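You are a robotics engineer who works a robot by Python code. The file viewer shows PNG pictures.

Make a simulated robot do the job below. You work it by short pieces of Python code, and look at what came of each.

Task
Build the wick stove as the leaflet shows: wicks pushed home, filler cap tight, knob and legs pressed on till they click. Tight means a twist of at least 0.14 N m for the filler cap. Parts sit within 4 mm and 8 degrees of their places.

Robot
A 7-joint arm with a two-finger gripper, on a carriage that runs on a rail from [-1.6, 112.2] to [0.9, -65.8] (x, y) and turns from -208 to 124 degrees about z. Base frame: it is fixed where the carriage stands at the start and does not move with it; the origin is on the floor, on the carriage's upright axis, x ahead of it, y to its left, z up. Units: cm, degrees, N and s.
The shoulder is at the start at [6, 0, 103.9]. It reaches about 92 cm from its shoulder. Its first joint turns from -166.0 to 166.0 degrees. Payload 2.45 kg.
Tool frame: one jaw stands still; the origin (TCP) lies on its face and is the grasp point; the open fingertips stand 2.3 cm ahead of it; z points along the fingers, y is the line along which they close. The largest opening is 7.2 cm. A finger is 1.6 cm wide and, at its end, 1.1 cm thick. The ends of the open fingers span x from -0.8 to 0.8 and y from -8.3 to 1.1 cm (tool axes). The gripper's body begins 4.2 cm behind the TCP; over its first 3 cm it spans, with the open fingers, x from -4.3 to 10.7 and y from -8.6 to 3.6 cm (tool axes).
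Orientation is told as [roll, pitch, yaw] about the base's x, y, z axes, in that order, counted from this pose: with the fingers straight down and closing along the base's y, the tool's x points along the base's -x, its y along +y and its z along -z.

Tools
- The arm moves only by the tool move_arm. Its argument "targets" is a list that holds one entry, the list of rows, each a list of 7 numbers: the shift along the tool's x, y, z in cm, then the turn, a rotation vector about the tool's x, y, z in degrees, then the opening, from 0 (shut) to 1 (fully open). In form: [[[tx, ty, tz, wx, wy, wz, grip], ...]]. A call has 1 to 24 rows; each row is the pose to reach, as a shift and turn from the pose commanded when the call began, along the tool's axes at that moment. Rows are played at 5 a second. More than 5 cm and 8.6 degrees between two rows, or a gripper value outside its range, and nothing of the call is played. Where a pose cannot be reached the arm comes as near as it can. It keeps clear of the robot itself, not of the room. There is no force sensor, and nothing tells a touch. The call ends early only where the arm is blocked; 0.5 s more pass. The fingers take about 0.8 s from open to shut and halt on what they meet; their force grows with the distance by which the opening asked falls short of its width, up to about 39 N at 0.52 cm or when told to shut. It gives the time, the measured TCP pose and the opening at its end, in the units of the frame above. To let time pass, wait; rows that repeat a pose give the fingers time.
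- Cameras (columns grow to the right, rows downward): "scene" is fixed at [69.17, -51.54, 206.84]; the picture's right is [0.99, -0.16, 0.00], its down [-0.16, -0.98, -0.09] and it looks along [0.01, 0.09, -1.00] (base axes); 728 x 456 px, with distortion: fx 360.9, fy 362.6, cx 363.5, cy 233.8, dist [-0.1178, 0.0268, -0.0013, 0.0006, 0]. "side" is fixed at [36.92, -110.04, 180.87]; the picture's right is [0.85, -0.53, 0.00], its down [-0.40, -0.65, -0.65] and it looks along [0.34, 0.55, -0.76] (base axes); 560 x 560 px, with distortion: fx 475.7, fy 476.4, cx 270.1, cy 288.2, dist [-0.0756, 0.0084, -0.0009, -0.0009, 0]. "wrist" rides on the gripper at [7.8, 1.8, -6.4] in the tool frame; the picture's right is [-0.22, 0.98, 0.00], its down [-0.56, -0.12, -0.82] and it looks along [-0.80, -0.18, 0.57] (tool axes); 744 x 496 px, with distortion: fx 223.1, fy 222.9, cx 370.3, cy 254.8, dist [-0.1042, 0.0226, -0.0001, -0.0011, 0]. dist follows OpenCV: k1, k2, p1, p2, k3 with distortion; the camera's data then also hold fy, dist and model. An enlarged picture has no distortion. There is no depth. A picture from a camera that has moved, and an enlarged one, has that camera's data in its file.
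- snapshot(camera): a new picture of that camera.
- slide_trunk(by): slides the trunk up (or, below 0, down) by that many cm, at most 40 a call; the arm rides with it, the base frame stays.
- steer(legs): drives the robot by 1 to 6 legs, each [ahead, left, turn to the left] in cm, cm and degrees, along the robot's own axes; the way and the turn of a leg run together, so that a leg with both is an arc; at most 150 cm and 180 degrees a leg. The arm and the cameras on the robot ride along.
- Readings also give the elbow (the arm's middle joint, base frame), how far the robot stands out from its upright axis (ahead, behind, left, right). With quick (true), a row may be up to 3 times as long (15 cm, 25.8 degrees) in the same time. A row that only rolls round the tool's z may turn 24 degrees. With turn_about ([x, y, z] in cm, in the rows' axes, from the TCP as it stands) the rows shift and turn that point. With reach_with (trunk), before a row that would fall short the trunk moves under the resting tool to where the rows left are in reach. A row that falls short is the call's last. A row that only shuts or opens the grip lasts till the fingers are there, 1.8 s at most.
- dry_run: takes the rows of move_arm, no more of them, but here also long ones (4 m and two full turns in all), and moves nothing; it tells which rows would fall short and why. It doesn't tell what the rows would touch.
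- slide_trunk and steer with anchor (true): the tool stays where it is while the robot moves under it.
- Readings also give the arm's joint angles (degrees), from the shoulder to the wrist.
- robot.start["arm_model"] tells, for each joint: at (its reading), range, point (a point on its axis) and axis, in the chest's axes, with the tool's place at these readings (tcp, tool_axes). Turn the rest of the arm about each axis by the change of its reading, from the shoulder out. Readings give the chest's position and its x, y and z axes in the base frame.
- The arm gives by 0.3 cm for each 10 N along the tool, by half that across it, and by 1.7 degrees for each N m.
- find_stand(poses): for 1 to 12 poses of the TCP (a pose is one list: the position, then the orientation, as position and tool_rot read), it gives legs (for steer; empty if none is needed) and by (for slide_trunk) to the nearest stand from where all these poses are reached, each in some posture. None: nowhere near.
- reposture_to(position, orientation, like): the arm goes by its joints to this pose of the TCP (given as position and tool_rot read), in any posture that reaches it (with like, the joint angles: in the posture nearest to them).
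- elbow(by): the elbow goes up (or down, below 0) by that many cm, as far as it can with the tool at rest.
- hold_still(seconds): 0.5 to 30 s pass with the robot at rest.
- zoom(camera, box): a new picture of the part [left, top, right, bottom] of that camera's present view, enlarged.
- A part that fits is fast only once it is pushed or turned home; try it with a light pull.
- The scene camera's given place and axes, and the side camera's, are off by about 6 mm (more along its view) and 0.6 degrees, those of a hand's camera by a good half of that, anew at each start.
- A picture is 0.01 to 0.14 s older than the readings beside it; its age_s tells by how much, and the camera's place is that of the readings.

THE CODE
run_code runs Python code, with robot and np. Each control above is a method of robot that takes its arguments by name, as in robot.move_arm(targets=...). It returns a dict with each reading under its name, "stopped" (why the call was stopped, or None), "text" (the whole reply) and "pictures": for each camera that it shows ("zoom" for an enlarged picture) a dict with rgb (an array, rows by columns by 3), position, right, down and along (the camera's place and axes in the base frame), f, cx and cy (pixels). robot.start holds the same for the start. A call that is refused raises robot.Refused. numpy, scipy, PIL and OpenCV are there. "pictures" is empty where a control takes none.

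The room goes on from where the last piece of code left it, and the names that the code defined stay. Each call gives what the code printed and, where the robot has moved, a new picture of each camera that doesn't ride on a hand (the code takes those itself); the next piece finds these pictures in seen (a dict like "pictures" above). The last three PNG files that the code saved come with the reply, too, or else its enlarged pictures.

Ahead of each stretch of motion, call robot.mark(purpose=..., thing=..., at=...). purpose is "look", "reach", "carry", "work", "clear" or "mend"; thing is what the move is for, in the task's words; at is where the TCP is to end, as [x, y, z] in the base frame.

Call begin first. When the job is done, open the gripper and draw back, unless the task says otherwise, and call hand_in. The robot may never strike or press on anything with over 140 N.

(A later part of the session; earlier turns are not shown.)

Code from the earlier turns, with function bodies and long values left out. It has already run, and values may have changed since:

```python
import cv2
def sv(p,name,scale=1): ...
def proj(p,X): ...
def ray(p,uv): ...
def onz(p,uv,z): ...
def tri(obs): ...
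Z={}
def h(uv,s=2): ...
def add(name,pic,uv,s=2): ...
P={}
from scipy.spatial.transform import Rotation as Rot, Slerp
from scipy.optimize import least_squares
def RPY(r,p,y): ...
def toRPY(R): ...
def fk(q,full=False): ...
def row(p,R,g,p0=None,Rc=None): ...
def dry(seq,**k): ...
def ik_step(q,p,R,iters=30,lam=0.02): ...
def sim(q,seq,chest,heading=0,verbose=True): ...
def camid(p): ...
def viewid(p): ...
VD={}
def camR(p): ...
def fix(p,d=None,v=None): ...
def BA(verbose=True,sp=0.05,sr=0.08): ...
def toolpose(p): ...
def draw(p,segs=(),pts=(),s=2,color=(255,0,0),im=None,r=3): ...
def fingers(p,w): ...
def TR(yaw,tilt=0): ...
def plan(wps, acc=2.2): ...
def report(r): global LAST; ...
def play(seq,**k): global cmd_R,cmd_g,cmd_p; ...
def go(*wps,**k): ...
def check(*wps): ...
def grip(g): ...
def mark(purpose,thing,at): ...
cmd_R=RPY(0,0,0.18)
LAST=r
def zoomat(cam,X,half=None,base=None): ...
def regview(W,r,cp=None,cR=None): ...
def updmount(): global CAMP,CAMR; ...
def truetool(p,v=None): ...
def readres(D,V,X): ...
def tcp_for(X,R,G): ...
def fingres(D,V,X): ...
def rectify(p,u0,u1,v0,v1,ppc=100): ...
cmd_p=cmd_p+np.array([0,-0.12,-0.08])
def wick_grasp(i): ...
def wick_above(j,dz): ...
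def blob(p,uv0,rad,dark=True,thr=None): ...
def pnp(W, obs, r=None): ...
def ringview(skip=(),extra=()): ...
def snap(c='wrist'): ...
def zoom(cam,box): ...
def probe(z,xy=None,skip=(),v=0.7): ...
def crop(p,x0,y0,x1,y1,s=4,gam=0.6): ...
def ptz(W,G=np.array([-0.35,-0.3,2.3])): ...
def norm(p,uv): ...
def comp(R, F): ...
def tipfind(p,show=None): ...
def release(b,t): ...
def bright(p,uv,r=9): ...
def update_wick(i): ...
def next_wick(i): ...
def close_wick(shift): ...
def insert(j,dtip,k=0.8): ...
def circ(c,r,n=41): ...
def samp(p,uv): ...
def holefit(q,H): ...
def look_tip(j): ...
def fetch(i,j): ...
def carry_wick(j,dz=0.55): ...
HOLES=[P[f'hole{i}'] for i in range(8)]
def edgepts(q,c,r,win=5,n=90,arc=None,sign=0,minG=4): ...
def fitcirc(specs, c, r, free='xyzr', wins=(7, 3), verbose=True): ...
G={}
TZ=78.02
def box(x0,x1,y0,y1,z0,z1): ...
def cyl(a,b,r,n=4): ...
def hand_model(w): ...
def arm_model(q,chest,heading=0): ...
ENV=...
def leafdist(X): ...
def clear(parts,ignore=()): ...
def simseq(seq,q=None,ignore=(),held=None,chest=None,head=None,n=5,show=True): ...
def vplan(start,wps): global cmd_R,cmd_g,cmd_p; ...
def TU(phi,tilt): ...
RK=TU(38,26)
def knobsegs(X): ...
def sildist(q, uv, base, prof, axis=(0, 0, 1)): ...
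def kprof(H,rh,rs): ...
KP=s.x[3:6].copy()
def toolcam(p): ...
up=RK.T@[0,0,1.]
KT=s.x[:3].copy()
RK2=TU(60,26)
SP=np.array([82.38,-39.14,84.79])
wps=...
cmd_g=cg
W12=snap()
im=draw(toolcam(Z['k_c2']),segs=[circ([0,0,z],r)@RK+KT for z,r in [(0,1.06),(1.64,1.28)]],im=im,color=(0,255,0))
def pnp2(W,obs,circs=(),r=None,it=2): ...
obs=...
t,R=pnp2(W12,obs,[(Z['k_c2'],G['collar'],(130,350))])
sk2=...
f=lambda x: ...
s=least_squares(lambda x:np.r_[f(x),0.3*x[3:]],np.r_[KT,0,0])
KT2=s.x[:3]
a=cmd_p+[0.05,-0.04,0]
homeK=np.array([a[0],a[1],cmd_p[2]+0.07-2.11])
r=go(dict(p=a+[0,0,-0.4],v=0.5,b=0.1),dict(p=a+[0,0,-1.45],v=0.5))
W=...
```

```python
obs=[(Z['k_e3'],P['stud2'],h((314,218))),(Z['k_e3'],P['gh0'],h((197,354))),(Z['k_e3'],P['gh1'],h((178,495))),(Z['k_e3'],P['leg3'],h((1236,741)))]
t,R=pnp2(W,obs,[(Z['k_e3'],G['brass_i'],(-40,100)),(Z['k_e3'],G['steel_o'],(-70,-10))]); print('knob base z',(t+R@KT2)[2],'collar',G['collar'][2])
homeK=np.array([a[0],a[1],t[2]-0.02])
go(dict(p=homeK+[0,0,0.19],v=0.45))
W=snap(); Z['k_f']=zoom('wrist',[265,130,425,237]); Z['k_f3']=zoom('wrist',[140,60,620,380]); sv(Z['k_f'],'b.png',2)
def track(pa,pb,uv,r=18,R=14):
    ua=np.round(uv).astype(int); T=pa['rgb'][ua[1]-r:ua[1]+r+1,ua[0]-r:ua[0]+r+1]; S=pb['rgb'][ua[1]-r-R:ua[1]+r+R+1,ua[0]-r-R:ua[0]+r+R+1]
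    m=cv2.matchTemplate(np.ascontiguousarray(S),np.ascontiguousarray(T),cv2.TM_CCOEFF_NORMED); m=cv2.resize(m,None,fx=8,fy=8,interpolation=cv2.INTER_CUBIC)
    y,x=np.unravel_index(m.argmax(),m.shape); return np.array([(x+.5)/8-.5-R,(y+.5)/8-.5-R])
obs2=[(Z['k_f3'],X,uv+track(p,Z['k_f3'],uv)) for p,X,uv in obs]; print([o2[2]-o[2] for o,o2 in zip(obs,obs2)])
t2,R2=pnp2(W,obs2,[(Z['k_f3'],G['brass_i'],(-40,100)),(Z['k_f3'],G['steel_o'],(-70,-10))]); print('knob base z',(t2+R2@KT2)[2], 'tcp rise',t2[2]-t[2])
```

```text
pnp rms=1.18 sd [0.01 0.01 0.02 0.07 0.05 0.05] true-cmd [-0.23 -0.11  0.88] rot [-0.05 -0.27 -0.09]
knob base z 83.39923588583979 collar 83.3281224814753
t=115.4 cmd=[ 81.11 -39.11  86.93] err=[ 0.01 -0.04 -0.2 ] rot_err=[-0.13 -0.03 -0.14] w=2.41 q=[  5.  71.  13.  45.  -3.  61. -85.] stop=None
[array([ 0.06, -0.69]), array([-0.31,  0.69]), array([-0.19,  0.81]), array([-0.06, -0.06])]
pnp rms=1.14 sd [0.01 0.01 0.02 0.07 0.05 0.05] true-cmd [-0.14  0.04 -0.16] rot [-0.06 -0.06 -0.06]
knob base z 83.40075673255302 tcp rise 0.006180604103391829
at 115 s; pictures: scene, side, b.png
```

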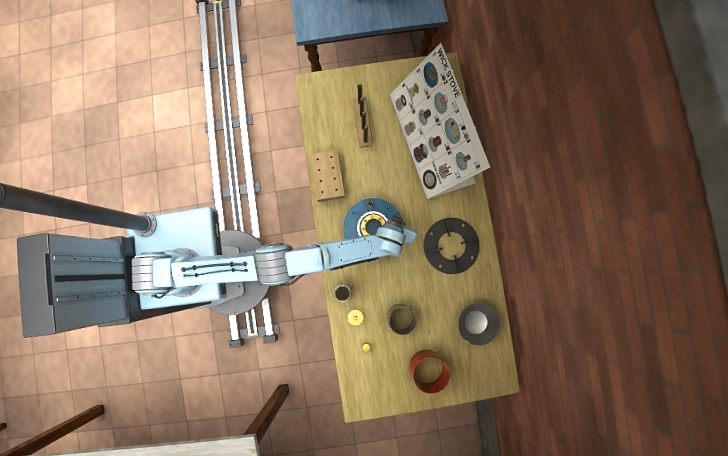

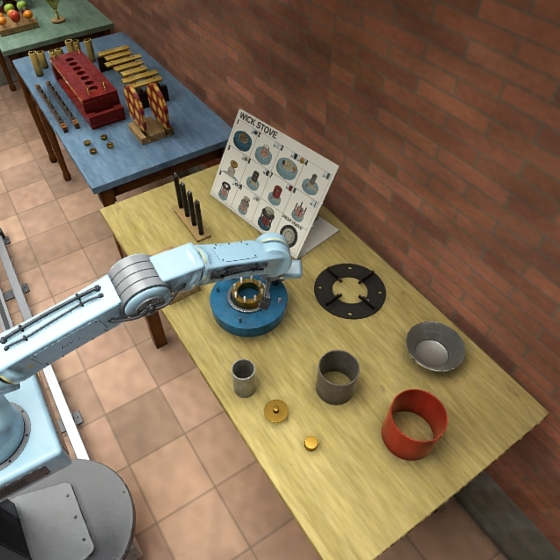

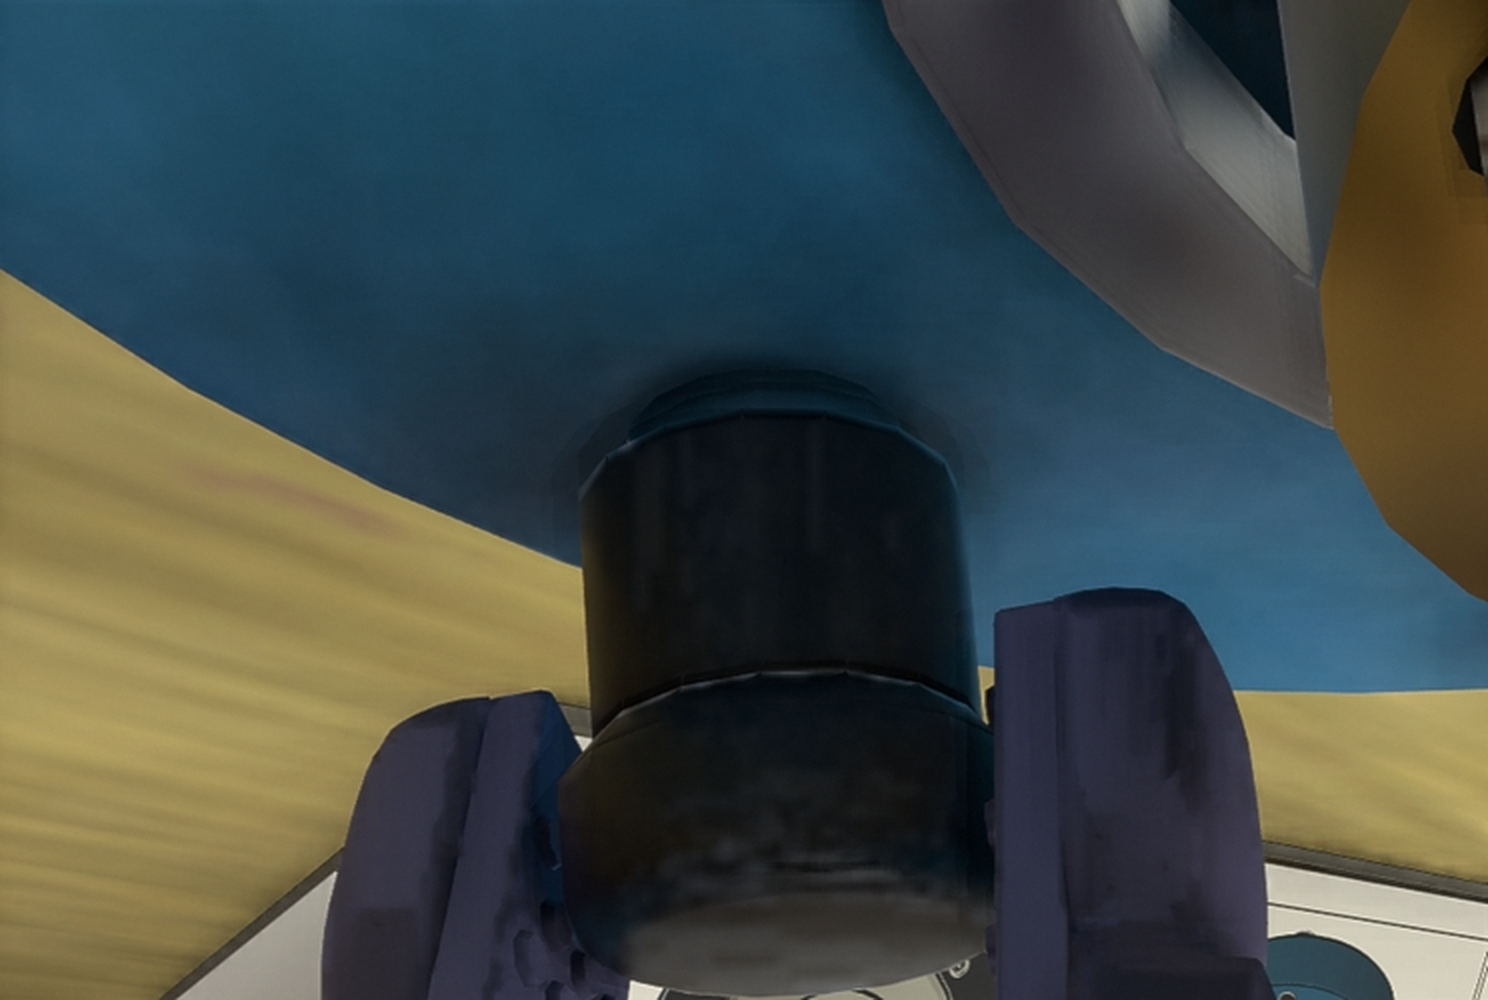

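```python
ENV['knob']=(82.38,-39.14,1.3,TZ,86.0)
zs=zoom('side',[202,255,295,348]); print('tank shift px',[track(Z['side_tank'],zs,h(uv),r=10,R=5) for uv in [(190,386),(459,753)]])
mark('clear','knob',homeK+[0,0,7])
n=homeK+[-0.05,0.03,0.0]; play([(n,RK2,0.0),(n,RK2,0.46),(n,RK2,0.46)])
Xc=np.array([65.92,-79.99,TZ]); RC=RPY(0,0,100); GC=np.array([0,-1.42,2.6])
tg=tcp_for(Xc,RC,GC); mark('reach','filler cap',tg)
a=cmd_p+0.2*RK2[:,1]
wps=[dict(p=a+[0,0,0.4],v=0.7,b=0.3),dict(p=a+[0,0,8.5],v=3.5,b=3.5),dict(p=tg+[0,0,13],R=RC,g=0.58,b=5),dict(p=tg+[0,0,4.0]+0.3*RC[:,1],v=3.5)]
simseq(plan(wps)[3:],ignore=[],n=8); check(*wps); go(*wps)
W13=snap(); regview(W13,LAST,cmd_p.copy(),cmd_R.copy()); pnp(W13,[])
Z['w13_c']=zoomat('wrist',Xc+[0,0,1],base=W13); Z['c_s']=zoomat('side',Xc); Z['c_c']=zoom('scene',[315,285,436,361])
sv(draw(fix(Z['w13_c']),segs=[circ(Xc,1.45),circ(Xc+[0,0,1.74],1.3)]),'a.png'); sv(draw(fix(Z['c_c']),pts=[Xc+[0,0,1.74]]),'b.png',0.7)
Z['s1']=zoom('side',[202,255,295,348]); sv(Z['s1'],'c.png',2)
```

```text
tank shift px [array([-0.06, -0.06]), array([-0.06, -0.06])]
t=116.3 cmd=[ 81.06 -39.08  86.74] err=[0.01 0.09 0.1 ] rot_err=[-0.22 -0.18  0.07] w=3.27 q=[  5.  71.  13.  46.  -3.  61. -85.] stop=None
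 rows 14 ikerr 0.00 q_end [  35.   65.    9.   60.  -28.   66. -143.] q4min 46 q7 -146..-88 | fixed/cap 2.5@13, moving/cap 2.7@13, fixed/table 4.3@13, moving/table 4.3@13, moving/tube2 4.4@7, body/tube2 4.7@13, fixed/wicks 5.2@0, fixed/knob 6.6@0
17 rows; every row is in reach
t=120.2 cmd=[ 64.23 -80.29  84.62] err=[-0.02  0.07  0.02] rot_err=[-0.08 -0.12  0.  ] w=4.21 q=[  35.   64.    9.   60.  -27.   65. -144.] stop=None
pnp n=0 rms=0.00 true-cmd [0.   0.03 0.12] rot [-0.13 -0.13 -0.01]
at 120 s; pictures: scene, side, a.png, b.png, c.png
```

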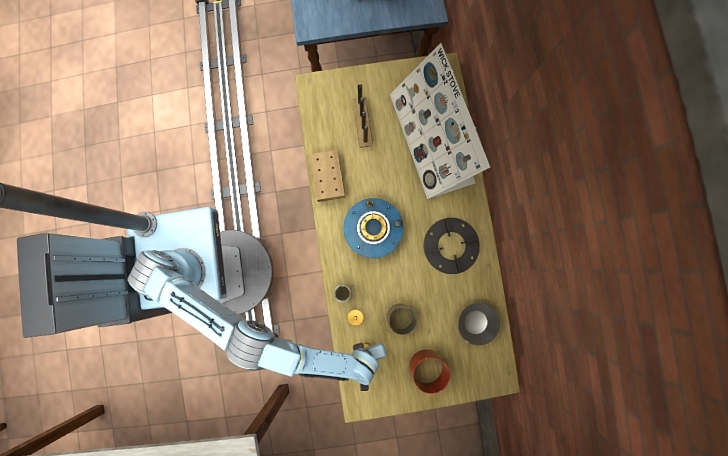

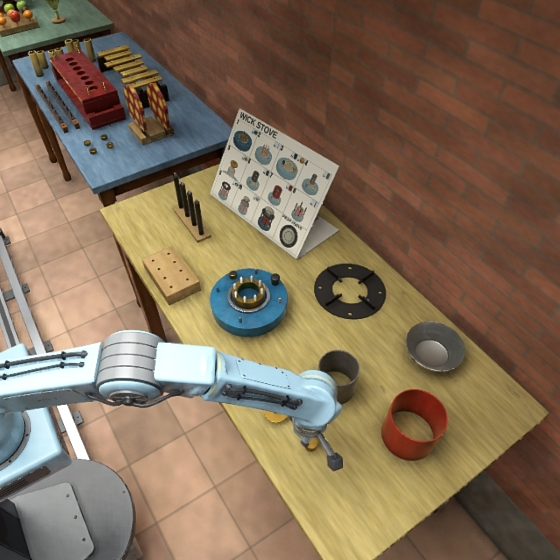

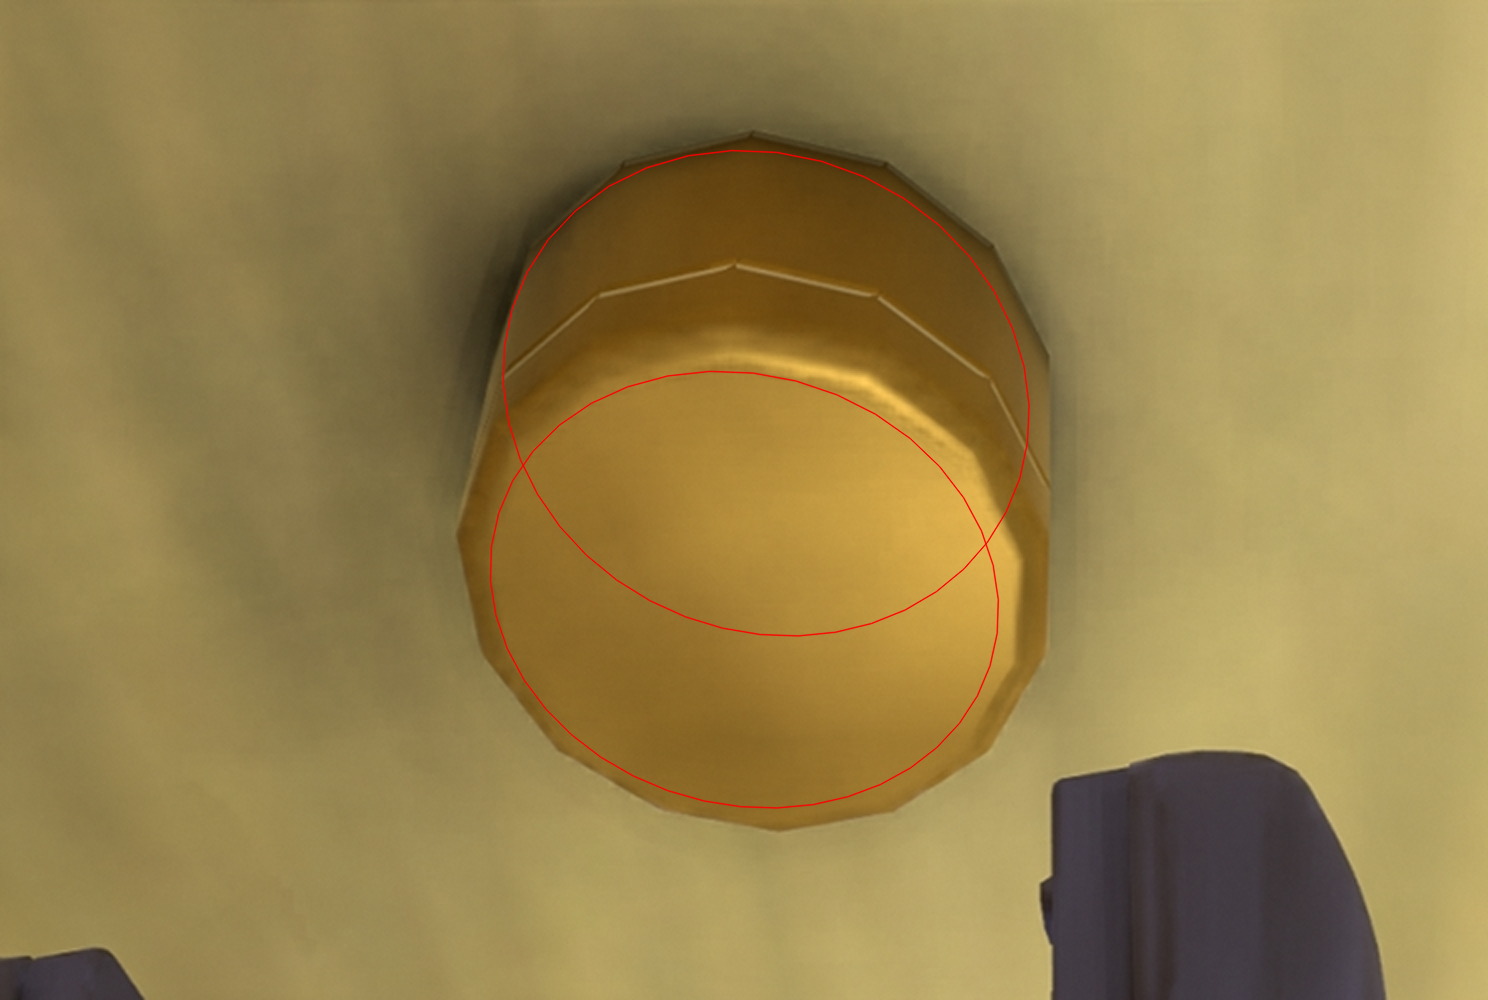

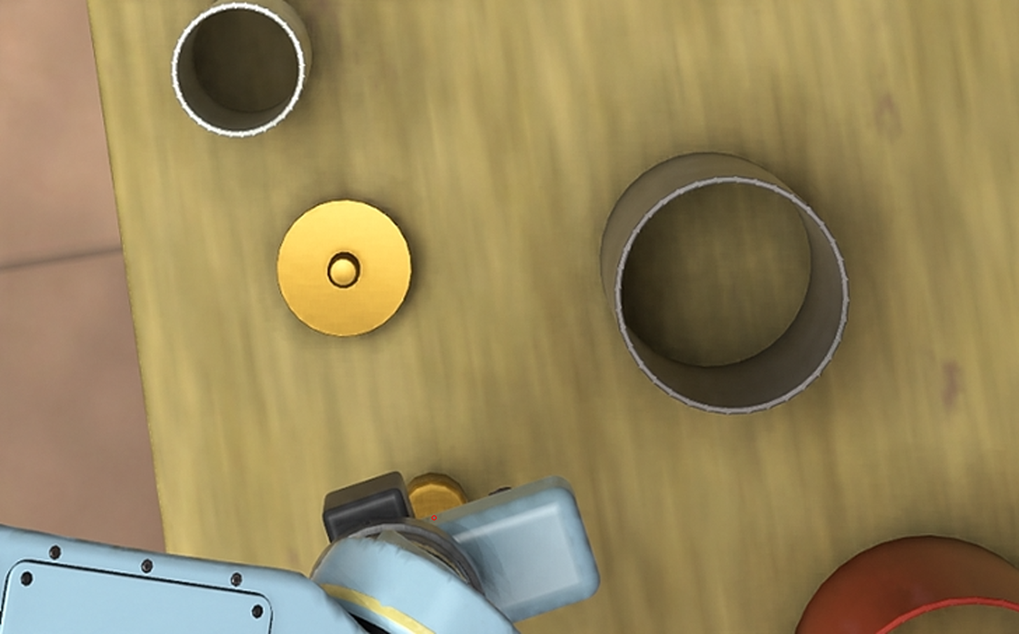

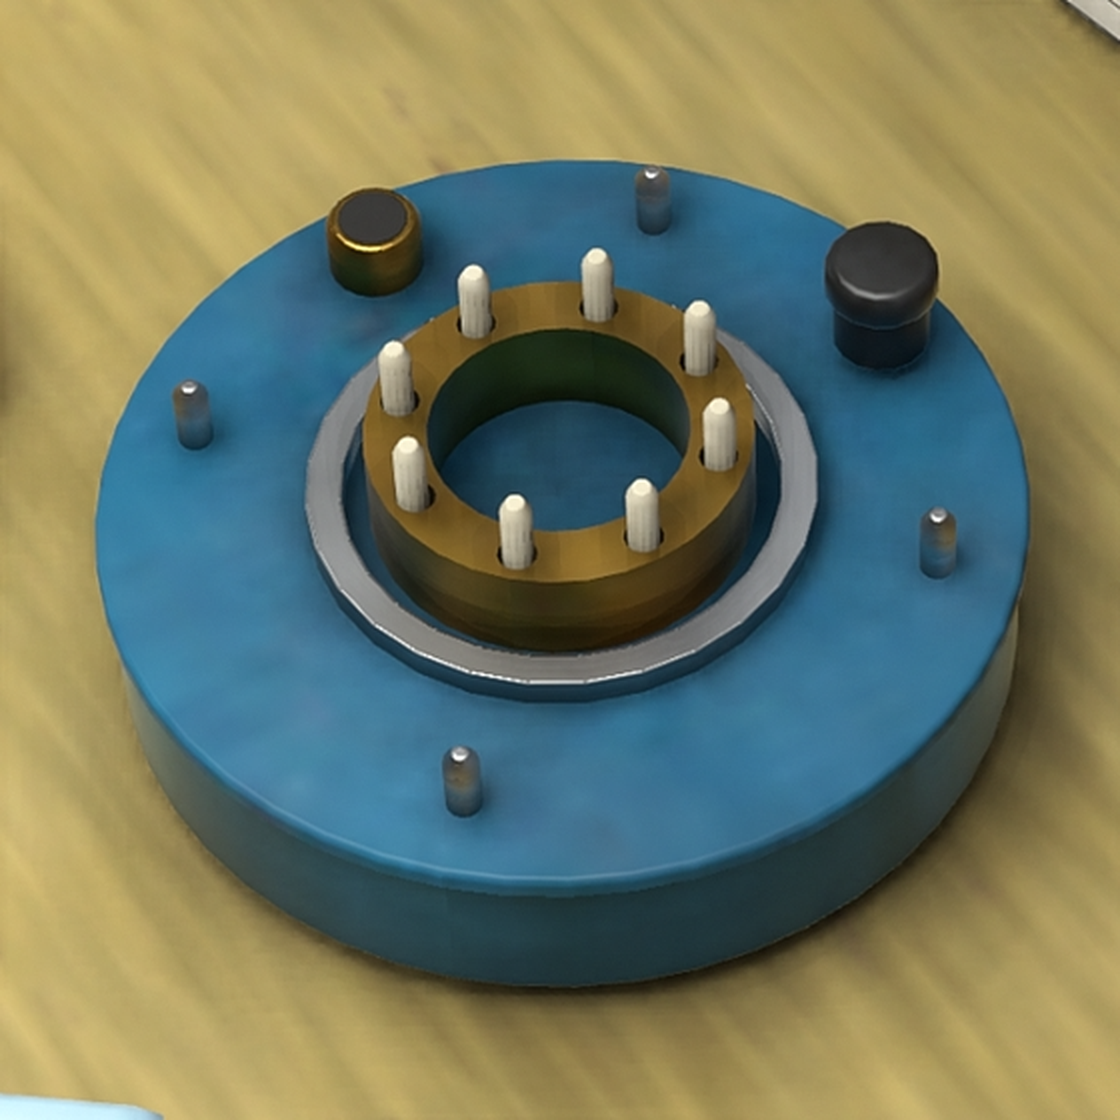

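```python
print(ENV)
print(cmd_p,toRPY(cmd_R),cmd_g)
print(LAST['text'] if isinstance(LAST,dict) else LAST)
```

```text
{'tank': (73.99, -39.16, 10.36, 78.02, 82.95), 'wicks': (73.99, -39.16, 4.3, 78.02, 87.35), 'neck': (73.98, -30.77, 1.05, 78.02, 84.5), 'spindle': (82.37, -39.14, 0.3, 78.02, 84.8), 'tube1': (60.65, -59.69, 2.68, 78.02, 86.95), 'tube2': (79.11, -71.26, 4.65, 78.02, 87.47), 'tube3': (86.07, -90.08, 6.05, 78.02, 88.4), 'pan': (105.67, -77.19, 7.3, 78.02, 82.5), 'grate': (101.28, -48.97, 10.2, 78.02, 80.0), 'spr': (63.51, -69.2, 2.9, 78.02, 80.35), 'cap': (65.92, -79.99, 1.5, 78.02, 79.8), 'block': (60.5, -18, 9.9, 78.02, 82), 'stud0': (np.float64(67.9692704328615), np.float64(-33.18463053274744), 0.4, 78.02, 84.75), 'leg0': (np.float64(75.84019729941555), np.float64(8.297675641434209), 0.72, 78.02, 92.8), 'stud1': (np.float64(79.97160183483993), np.float64(-33.13104861264175), 0.4, 78.02, 84.75), 'leg1': (np.float64(75.80559100059018), np.float64(3.3008508111533206), 0.72, 78.02, 92.8), 'stud2': (np.float64(80.01046084621758), np.float64(-45.140751445205794), 0.4, 78.02, 84.75), 'leg2': (np.float64(75.80053301572518), np.float64(-1.7043405609660143), 0.72, 78.02, 92.8), 'stud3': (np.float64(68.013238359429), np.float64(-45.19637452852339), 0.4, 78.02, 84.75), 'leg3': (np.float64(75.77810212028103), np.float64(-6.693809928136873), 0.72, 78.02, 92.8), 'knob': (82.38, -39.14, 1.3, 78.02, 86.0)}
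[ 64.23 -80.29  84.62] [  0.   0. 100.] 0.58
time_s: 120.2
position: [64.21, -80.22, 84.64]
tool_rot: [-0.1, 0.1, 100.0]
gripper_width: 4.21
joint angles: [35.1, 64.5, 8.6, 60.2, -27.2, 65.4, -143.7]
elbow: [38.34, -66.75, 117.75]
joints allow a turn about the tool's z of: [360.0, -40.0]
trunk travel left (down, up): [-52.2, 6.8]
robot x, y, heading: [0.43, -45.14, 0.3]
stands out: [71.5, 22.8, 178.9, 45.7]
chest position: [0.74, -45.62, 103.81]
chest axes: [[1.0, 0.0031, 0.0001], [-0.0031, 1.0, 0.0], [-0.0001, 0.0, 1.0]]
at 120 s; pictures: none, as the robot has not moved
```

```python
W=snap('wrist'); sv(W,'w.png',1.5)
S=snap('scene'); sv(S,'s.png',1.5)
zc=zoomat('wrist',circ((65.92,-79.99,TZ),2.5),base=W); sv(zc,'zc.png',1.5)
```

```text
at 120 s; pictures: w.png, s.png, zc.png
```

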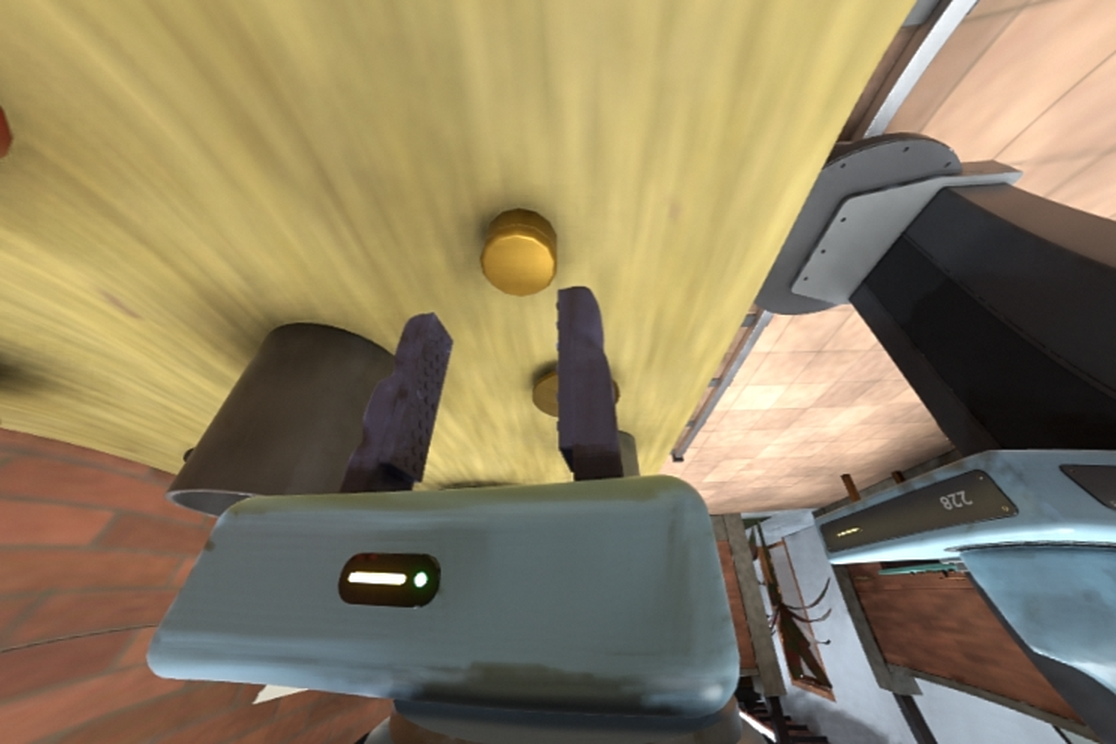

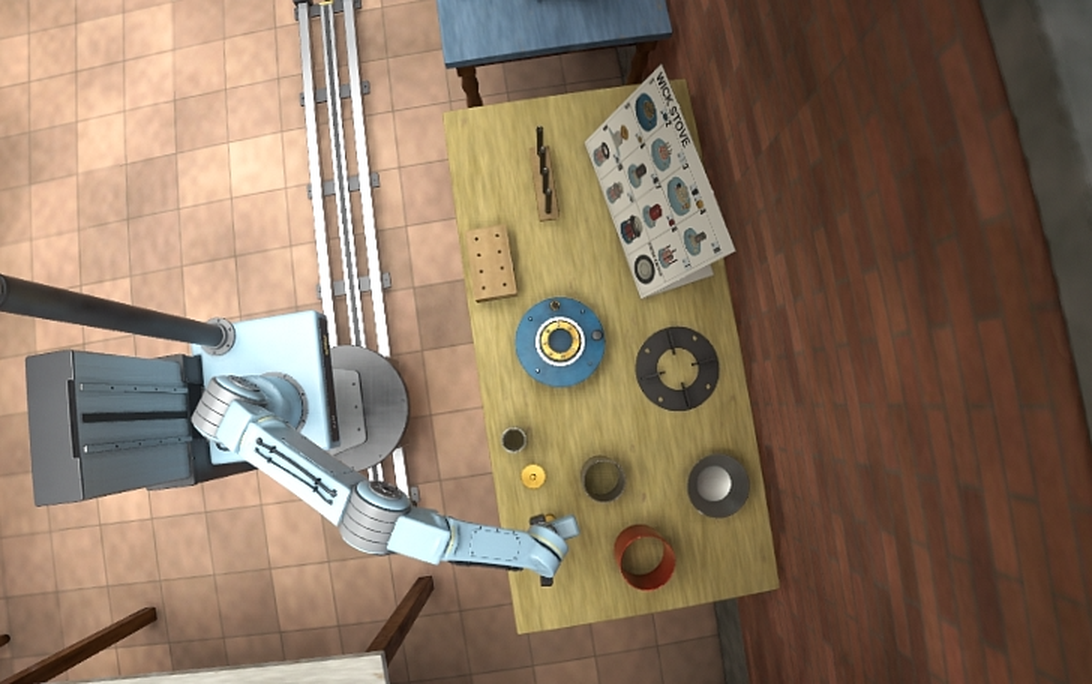

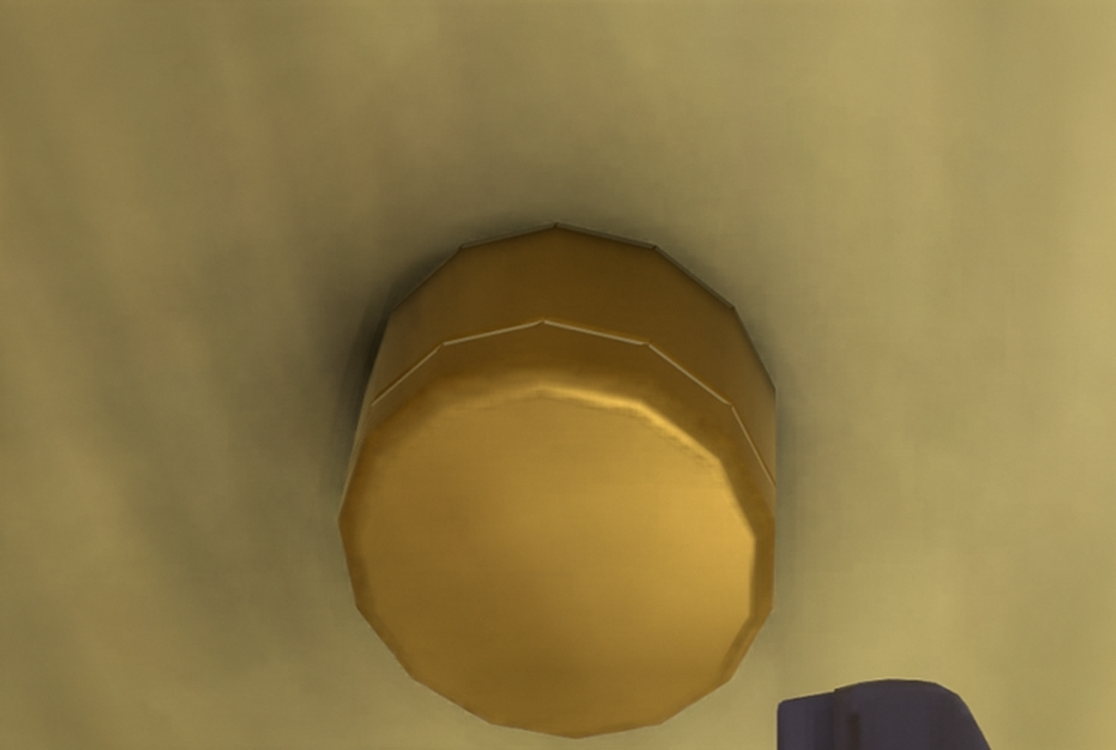

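```python
print(viewid(W),viewid(zc),viewid(Z['w13_c']), VD.get(viewid(zc)))
q=fix(zc)
b=onz(q,h([(462,246),(556,223),(655,245),(735,306),(776,390)],1.5),TZ)
print(b)
def f(x):
    a=x[3]+np.arange(5)*2*np.pi/14*x[4]
    return (np.stack([x[0]+x[2]*np.cos(a),x[1]+x[2]*np.sin(a)],1)-b[:,:2]).ravel()
for sg in (1,-1):
    s=least_squares(lambda y:f(np.r_[y,sg]),[65.9,-80,1.5,np.arctan2(b[0,1]+80,b[0,0]-65.9)]); print(sg,s.x,np.degrees(s.x[3]),s.cost)
t,R=truetool(W); print(t,toRPY(R))
top=h([(338,520),(357,609),(412,680),(492,724),(578,738),(663,722),(733,679),(773,608)],1.5)
for z in (1.5,1.6,1.7,1.8,1.9):
    X=onz(q,top,TZ+z); s=least_squares(lambda y:np.linalg.norm(X[:,:2]-y[:2],axis=1)-y[2],[65.9,-80,1.5]); print(z,s.x)
seam=h([(373,405),(443,344),(545,320),(648,343),(731,404),(775,488)],1.5)
for z in (1.0,1.1,1.2,1.3):
    X=onz(q,seam,TZ+z); s=least_squares(lambda y:np.linalg.norm(X[:,:2]-y[:2],axis=1)-y[2],[65.9,-80,1.5]); print('seam',z,s.x)
zn=zoomat('side',circ((73.98,-30.77,84),3)); sv(zn,'zn.png',1.5)
```

```text
(np.float64(63.87), np.float64(-88.33), np.float64(91.12), np.float64(0.0386), np.float64(0.8167), np.float64(-0.5758)) (np.float64(63.87), np.float64(-88.33), np.float64(91.12), np.float64(0.0386), np.float64(0.8167), np.float64(-0.5758)) (np.float64(63.87), np.float64(-88.33), np.float64(91.12), np.float64(0.0386), np.float64(0.8167), np.float64(-0.5758)) [ 0.02 -0.05  0.09 -0.03  0.02  0.01]
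[[ 66.48 -81.4   78.02]
 [ 65.81 -81.53  78.02]
 [ 65.14 -81.35  78.02]
 [ 64.61 -80.9   78.02]
 [ 64.34 -80.26  78.02]]
1 [ 64.77 -82.04   1.33   0.18] 10.542914346335696 0.5511044636808605
-1 [ 65.86 -79.98   1.55  -1.16] -66.46696372609918 8.921984656816071e-05
[ 64.23 -80.26  84.74] [-0.11  0.15 99.99]
1.5 [ 65.89 -79.88   1.55]
1.6 [ 65.88 -79.95   1.54]
1.7 [ 65.86 -80.02   1.53]
1.8 [ 65.85 -80.09   1.51]
1.9 [ 65.83 -80.16   1.5 ]
seam 1.0 [ 65.89 -79.84   1.56]
seam 1.1 [ 65.88 -79.91   1.55]
seam 1.2 [ 65.86 -79.98   1.54]
seam 1.3 [ 65.85 -80.04   1.52]
at 120 s; pictures: zn.png
```

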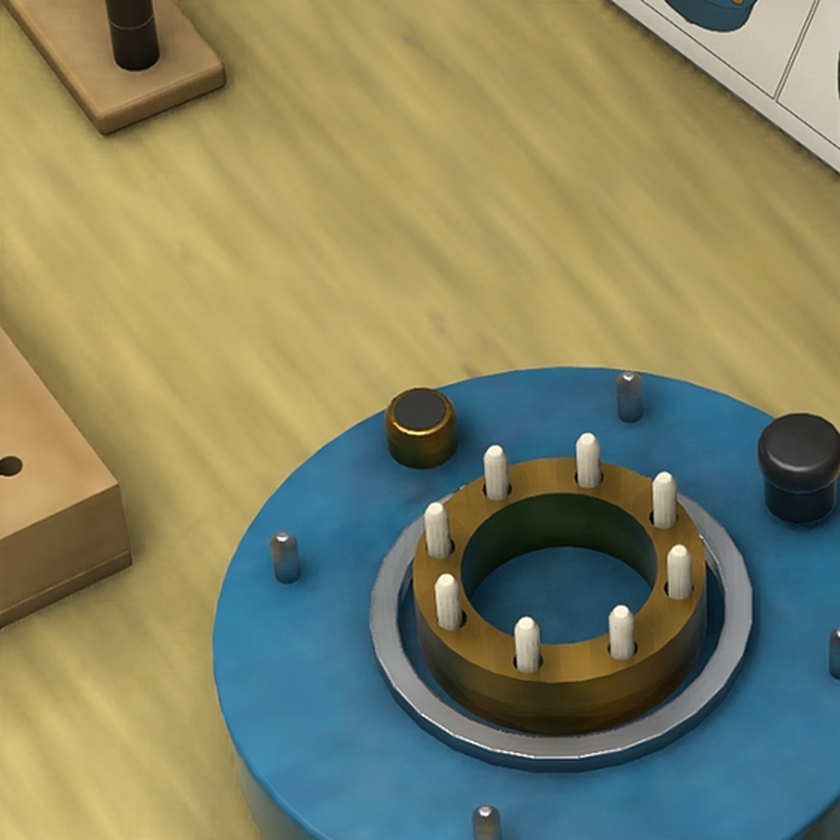

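```python
Xc=np.array([65.86,-79.98,TZ]); RC=RPY(0,0,113.5); GC=np.array([0,-1.51,2.85])
pg=tcp_for(Xc,RC,GC+[0,-0.08,0])-[0,0.03,0.10]
print(pg)
wps=[dict(p=pg+RC[:,1]*0.25+[0,0,1.6],R=RC,g=0.56,v=2.0,b=0.6),dict(p=pg,R=RC,g=0.52,v=1.2)]
simseq(plan(wps),ignore=('cap',))
mark('reach','filler cap',pg)
go(*wps)
W=snap(); zc=zoomat('wrist',np.vstack([circ(Xc,2.5),circ(Xc+[0,0,2],2.5)]),base=W)
t,R=truetool(W); print(t-cmd_p)
sv(draw(fix(zc),[circ(Xc,1.55),circ(Xc+[0,0,1.2],1.55)],s=2),'zc.png')
```

```text
[ 64.4  -80.64  80.77]
 rows 6 ikerr 0.00 q_end [  36.   69.   11.   58.  -30.   63. -155.] q4min 58 q7 -155..-146 | fixed/table 0.5@5, moving/table 0.5@5, body/tube2 4.6@5, motor/spr 6.5@5, body/table 7.0@5
t=121.8 cmd=[ 64.4  -80.64  80.77] err=[0.01 0.04 0.13] rot_err=[-0.05 -0.13 -0.1 ] w=3.68 q=[  36.   69.   11.   58.  -30.   63. -155.] stop=None
[-0.06 -0.01  0.21]
at 122 s; pictures: scene, side, zc.png
```

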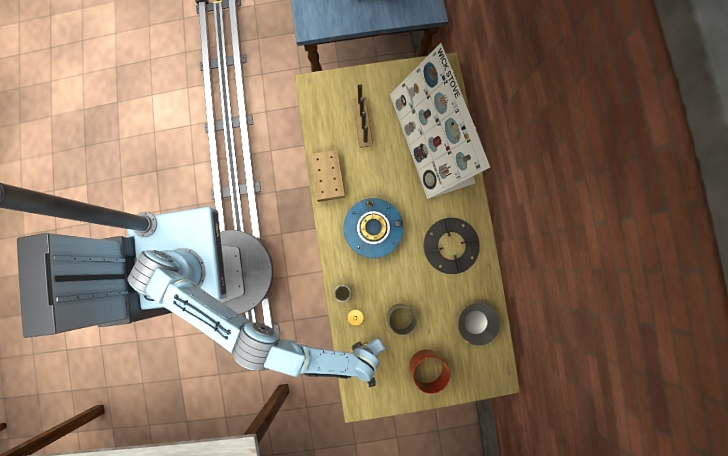

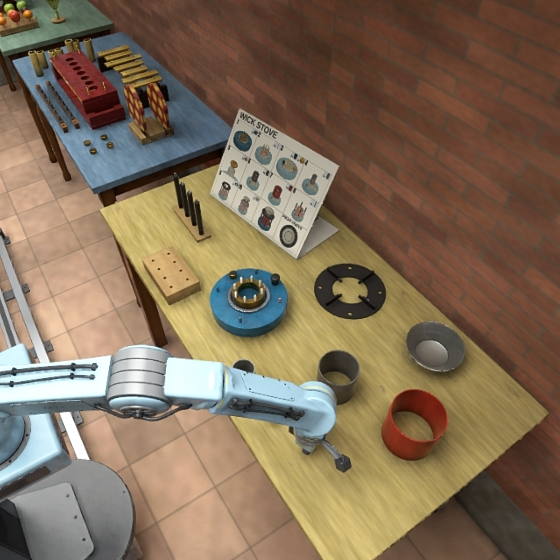

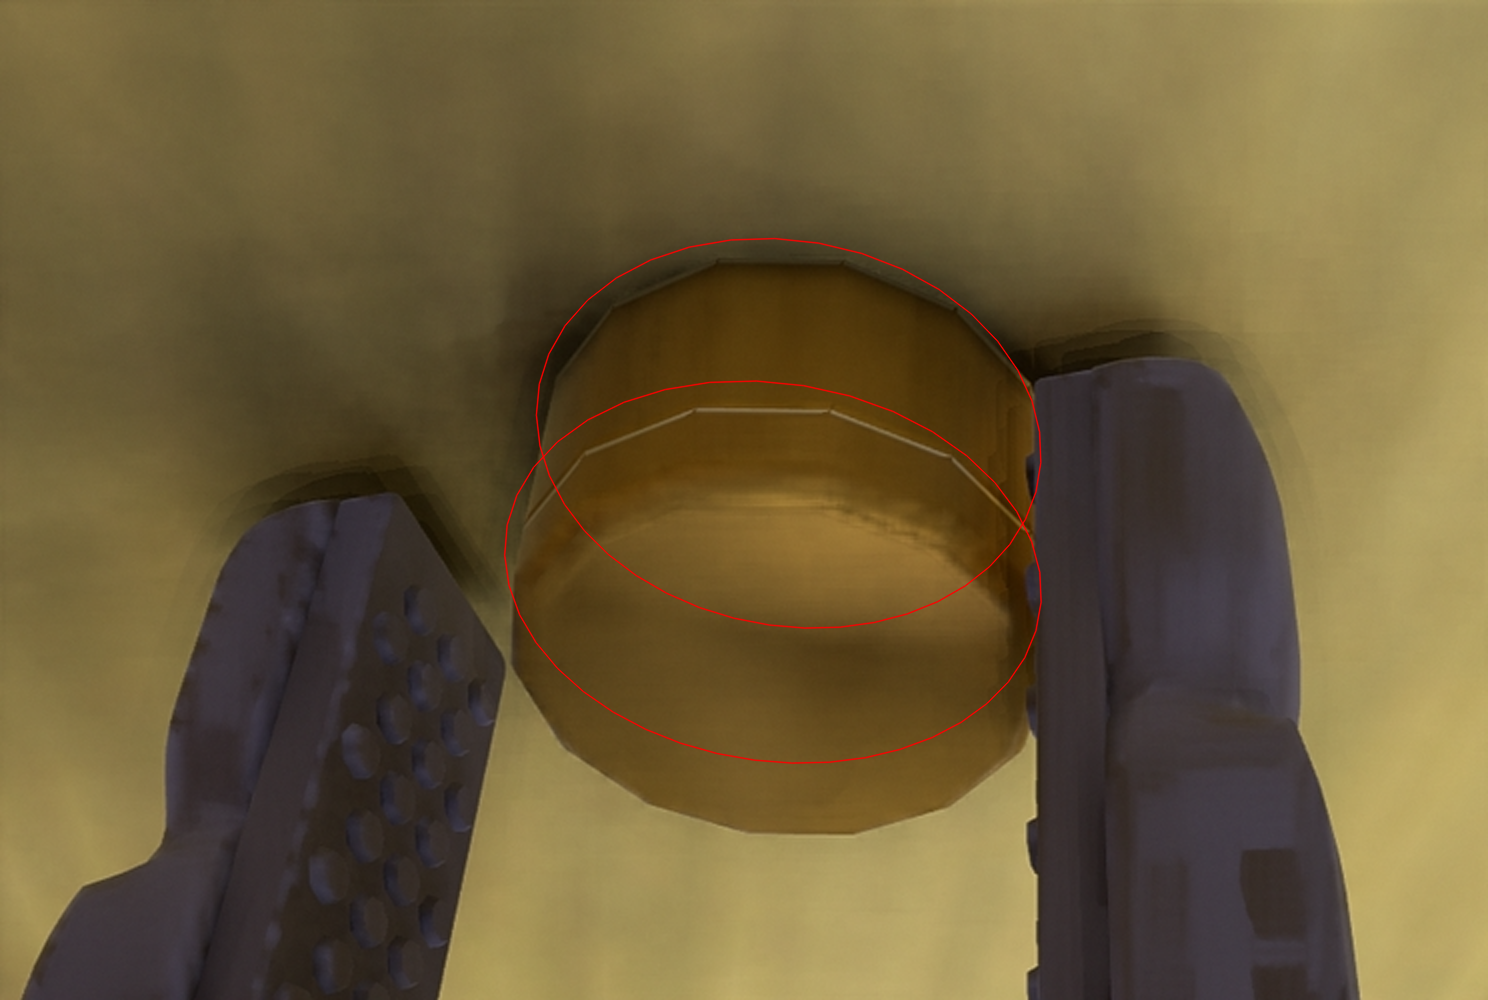

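```python
def fitcap(zc,bot,seam,top,x0=(0,-1.55,2.85),free_tilt=False):
    q=toolcam(zc)
    def V(x,hh,r=1.55):
        a=x[3]+np.arange(14)*2*np.pi/14
        L=np.stack([r*np.cos(a),r*np.sin(a),-hh+0*a],1)
        if free_tilt: L=L@Rot.from_rotvec([x[5],x[6],0]).as_matrix().T
        return L+x[:3]
    def f(x):
        out=[]
        for pts,hh in ((bot,0),(seam,1.2),(top,x[4])):
            if len(pts)==0: continue
            uv=proj(q,V(x,hh))
            for p_ in h(pts):
                d=uv-p_; out.append(d[np.argmin(np.linalg.norm(d,axis=1))])
        out.append([(x[4]-1.66)*20])
        return np.concatenate(out)
    best=None
    for a0 in np.radians([0,6,12,18]):
        s=least_squares(f,np.r_[x0,a0,1.66,[0,0] if free_tilt else []],loss='soft_l1')
        if best is None or s.cost<best.cost: best=s
    print('cap in tool',best.x[:3],'ang',np.degrees(best.x[3])%(360/14),'h',best.x[4],'tilt',np.degrees(best.x[5:]),'rms',np.sqrt(np.mean(best.fun**2)))
    return best.x
bot=[(613,306),(718,260),(846,261),(957,308),(1030,383)]; seam=[(526,526),(583,454),(695,409),(831,410),(951,456),(1030,531)]; top=[(513,665),(566,748),(648,803),(750,832),(853,833),(945,807),(1013,755)]
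x=fitcap(zc,bot,seam,top); x=fitcap(zc,bot,seam,top,free_tilt=True)
```

```text
cap in tool [-0.07 -1.58  2.84] ang 0.14565902183073548 h 1.6607048483917826 tilt [] rms 1.931155635379006
cap in tool [-0.06 -1.58  2.87] ang 0.07461953239027527 h 1.7000482956080047 tilt [-0.51  1.13] rms 1.8344144555515596
at 122 s; pictures: none, as the robot has not moved
```

```python
NECK=np.array([73.98,-30.77,84.49]); RN=RPY(0,0,152); GC=np.array([-0.06,-1.50,2.85])
ph=tcp_for(NECK+[0,0,1.5],RN,GC)-[0,0,0.1]
wps=[dict(p=cmd_p+[0.6,2,11.5],R=RPY(0,0,117),v=4.0,b=5),dict(p=ph+[-0.3,-2,4.2],R=RN,b=3),dict(p=ph,R=RN,v=2.5)]
held=np.vstack(cyl(GC,GC-[0,0,1.7],1.55,3)) if 'cyl' in globals() else None
seq=vplan((cmd_p,cmd_R,0.385),wps); qe=simseq(seq,ignore=('cap',),held=held,n=8)
# the turning stroke
st=[(tcp_for(NECK-[0,0,1.2],RPY(0,0,y),GC),RPY(0,0,y),0.385) for y in np.arange(152,-180,-12)]
simseq(st,q=qe,ignore=('cap','neck'),n=8)
```

```text
rows 16 ikerr 0.00 q_end [  -4.   64.   18.   56.  -39.   73. -152.] q4min 56 q7 -159..-152 | fixed/wicks 0.9@14, held/neck 1.5@15, held/wicks 1.8@14, moving/neck 2.0@15, fixed/neck 2.0@15, held/table 2.1@0, fixed/table 2.6@0, moving/table 2.6@0
 rows 28 ikerr 0.00 q_end [-29.  74. -50.  53.  27.  84. 136.] q4min 45 q7 -150..136 | fixed/tank 0.9@0, moving/tank 0.9@0, fixed/wicks 1.0@26, moving/wicks 1.2@11, body/wicks 3.0@0, fixed/stud1 3.1@23, fixed/stud0 3.1@5, moving/stud1 3.3@5
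at 122 s; pictures: none, as the robot has not moved
```

```python
RN=RPY(0,0,160); ph=tcp_for(NECK+[0,0,1.5],RN,GC)-[0,0,0.1]
grip(0.385)
wps=[dict(p=cmd_p+[0.6,2,11.5],R=RPY(0,0,115),v=4.0,b=5),dict(p=ph+[-0.3,-1.2,4.4],R=RN,b=3),dict(p=ph,R=RN,v=2.5)]
check(*wps)
mark('carry','filler cap',tcp_for(NECK-[0,0,0.5],RN,GC))
go(*wps)
W=snap(); sv(W,'w.png',1.5)
zc=zoomat('wrist',np.vstack([circ(NECK-[0,0,1.5],2),circ(NECK+[0,0,3.2],2)]),base=W); Z['w14_c']=zc; W14=W
sv(draw(fix(zc),[circ(NECK,1.03),circ(NECK-[0,0,1.54],1.03)],s=2),'zc.png')
```

```text
t=122.6 cmd=[ 64.4  -80.64  80.77] err=[0.01 0.04 0.12] rot_err=[-0.05 -0.13 -0.1 ] w=3.0 q=[  36.   69.   11.   58.  -30.   63. -155.] stop=None
16 rows; every row is in reach
t=126.3 cmd=[ 73.52 -32.2   88.74] err=[0.07 0.08 0.  ] rot_err=[ 0.22  0.02 -0.3 ] w=3.0 q=[  -3.   64.   19.   55.  -40.   75. -160.] stop=None
at 126 s; pictures: scene, side, w.png, zc.png
```

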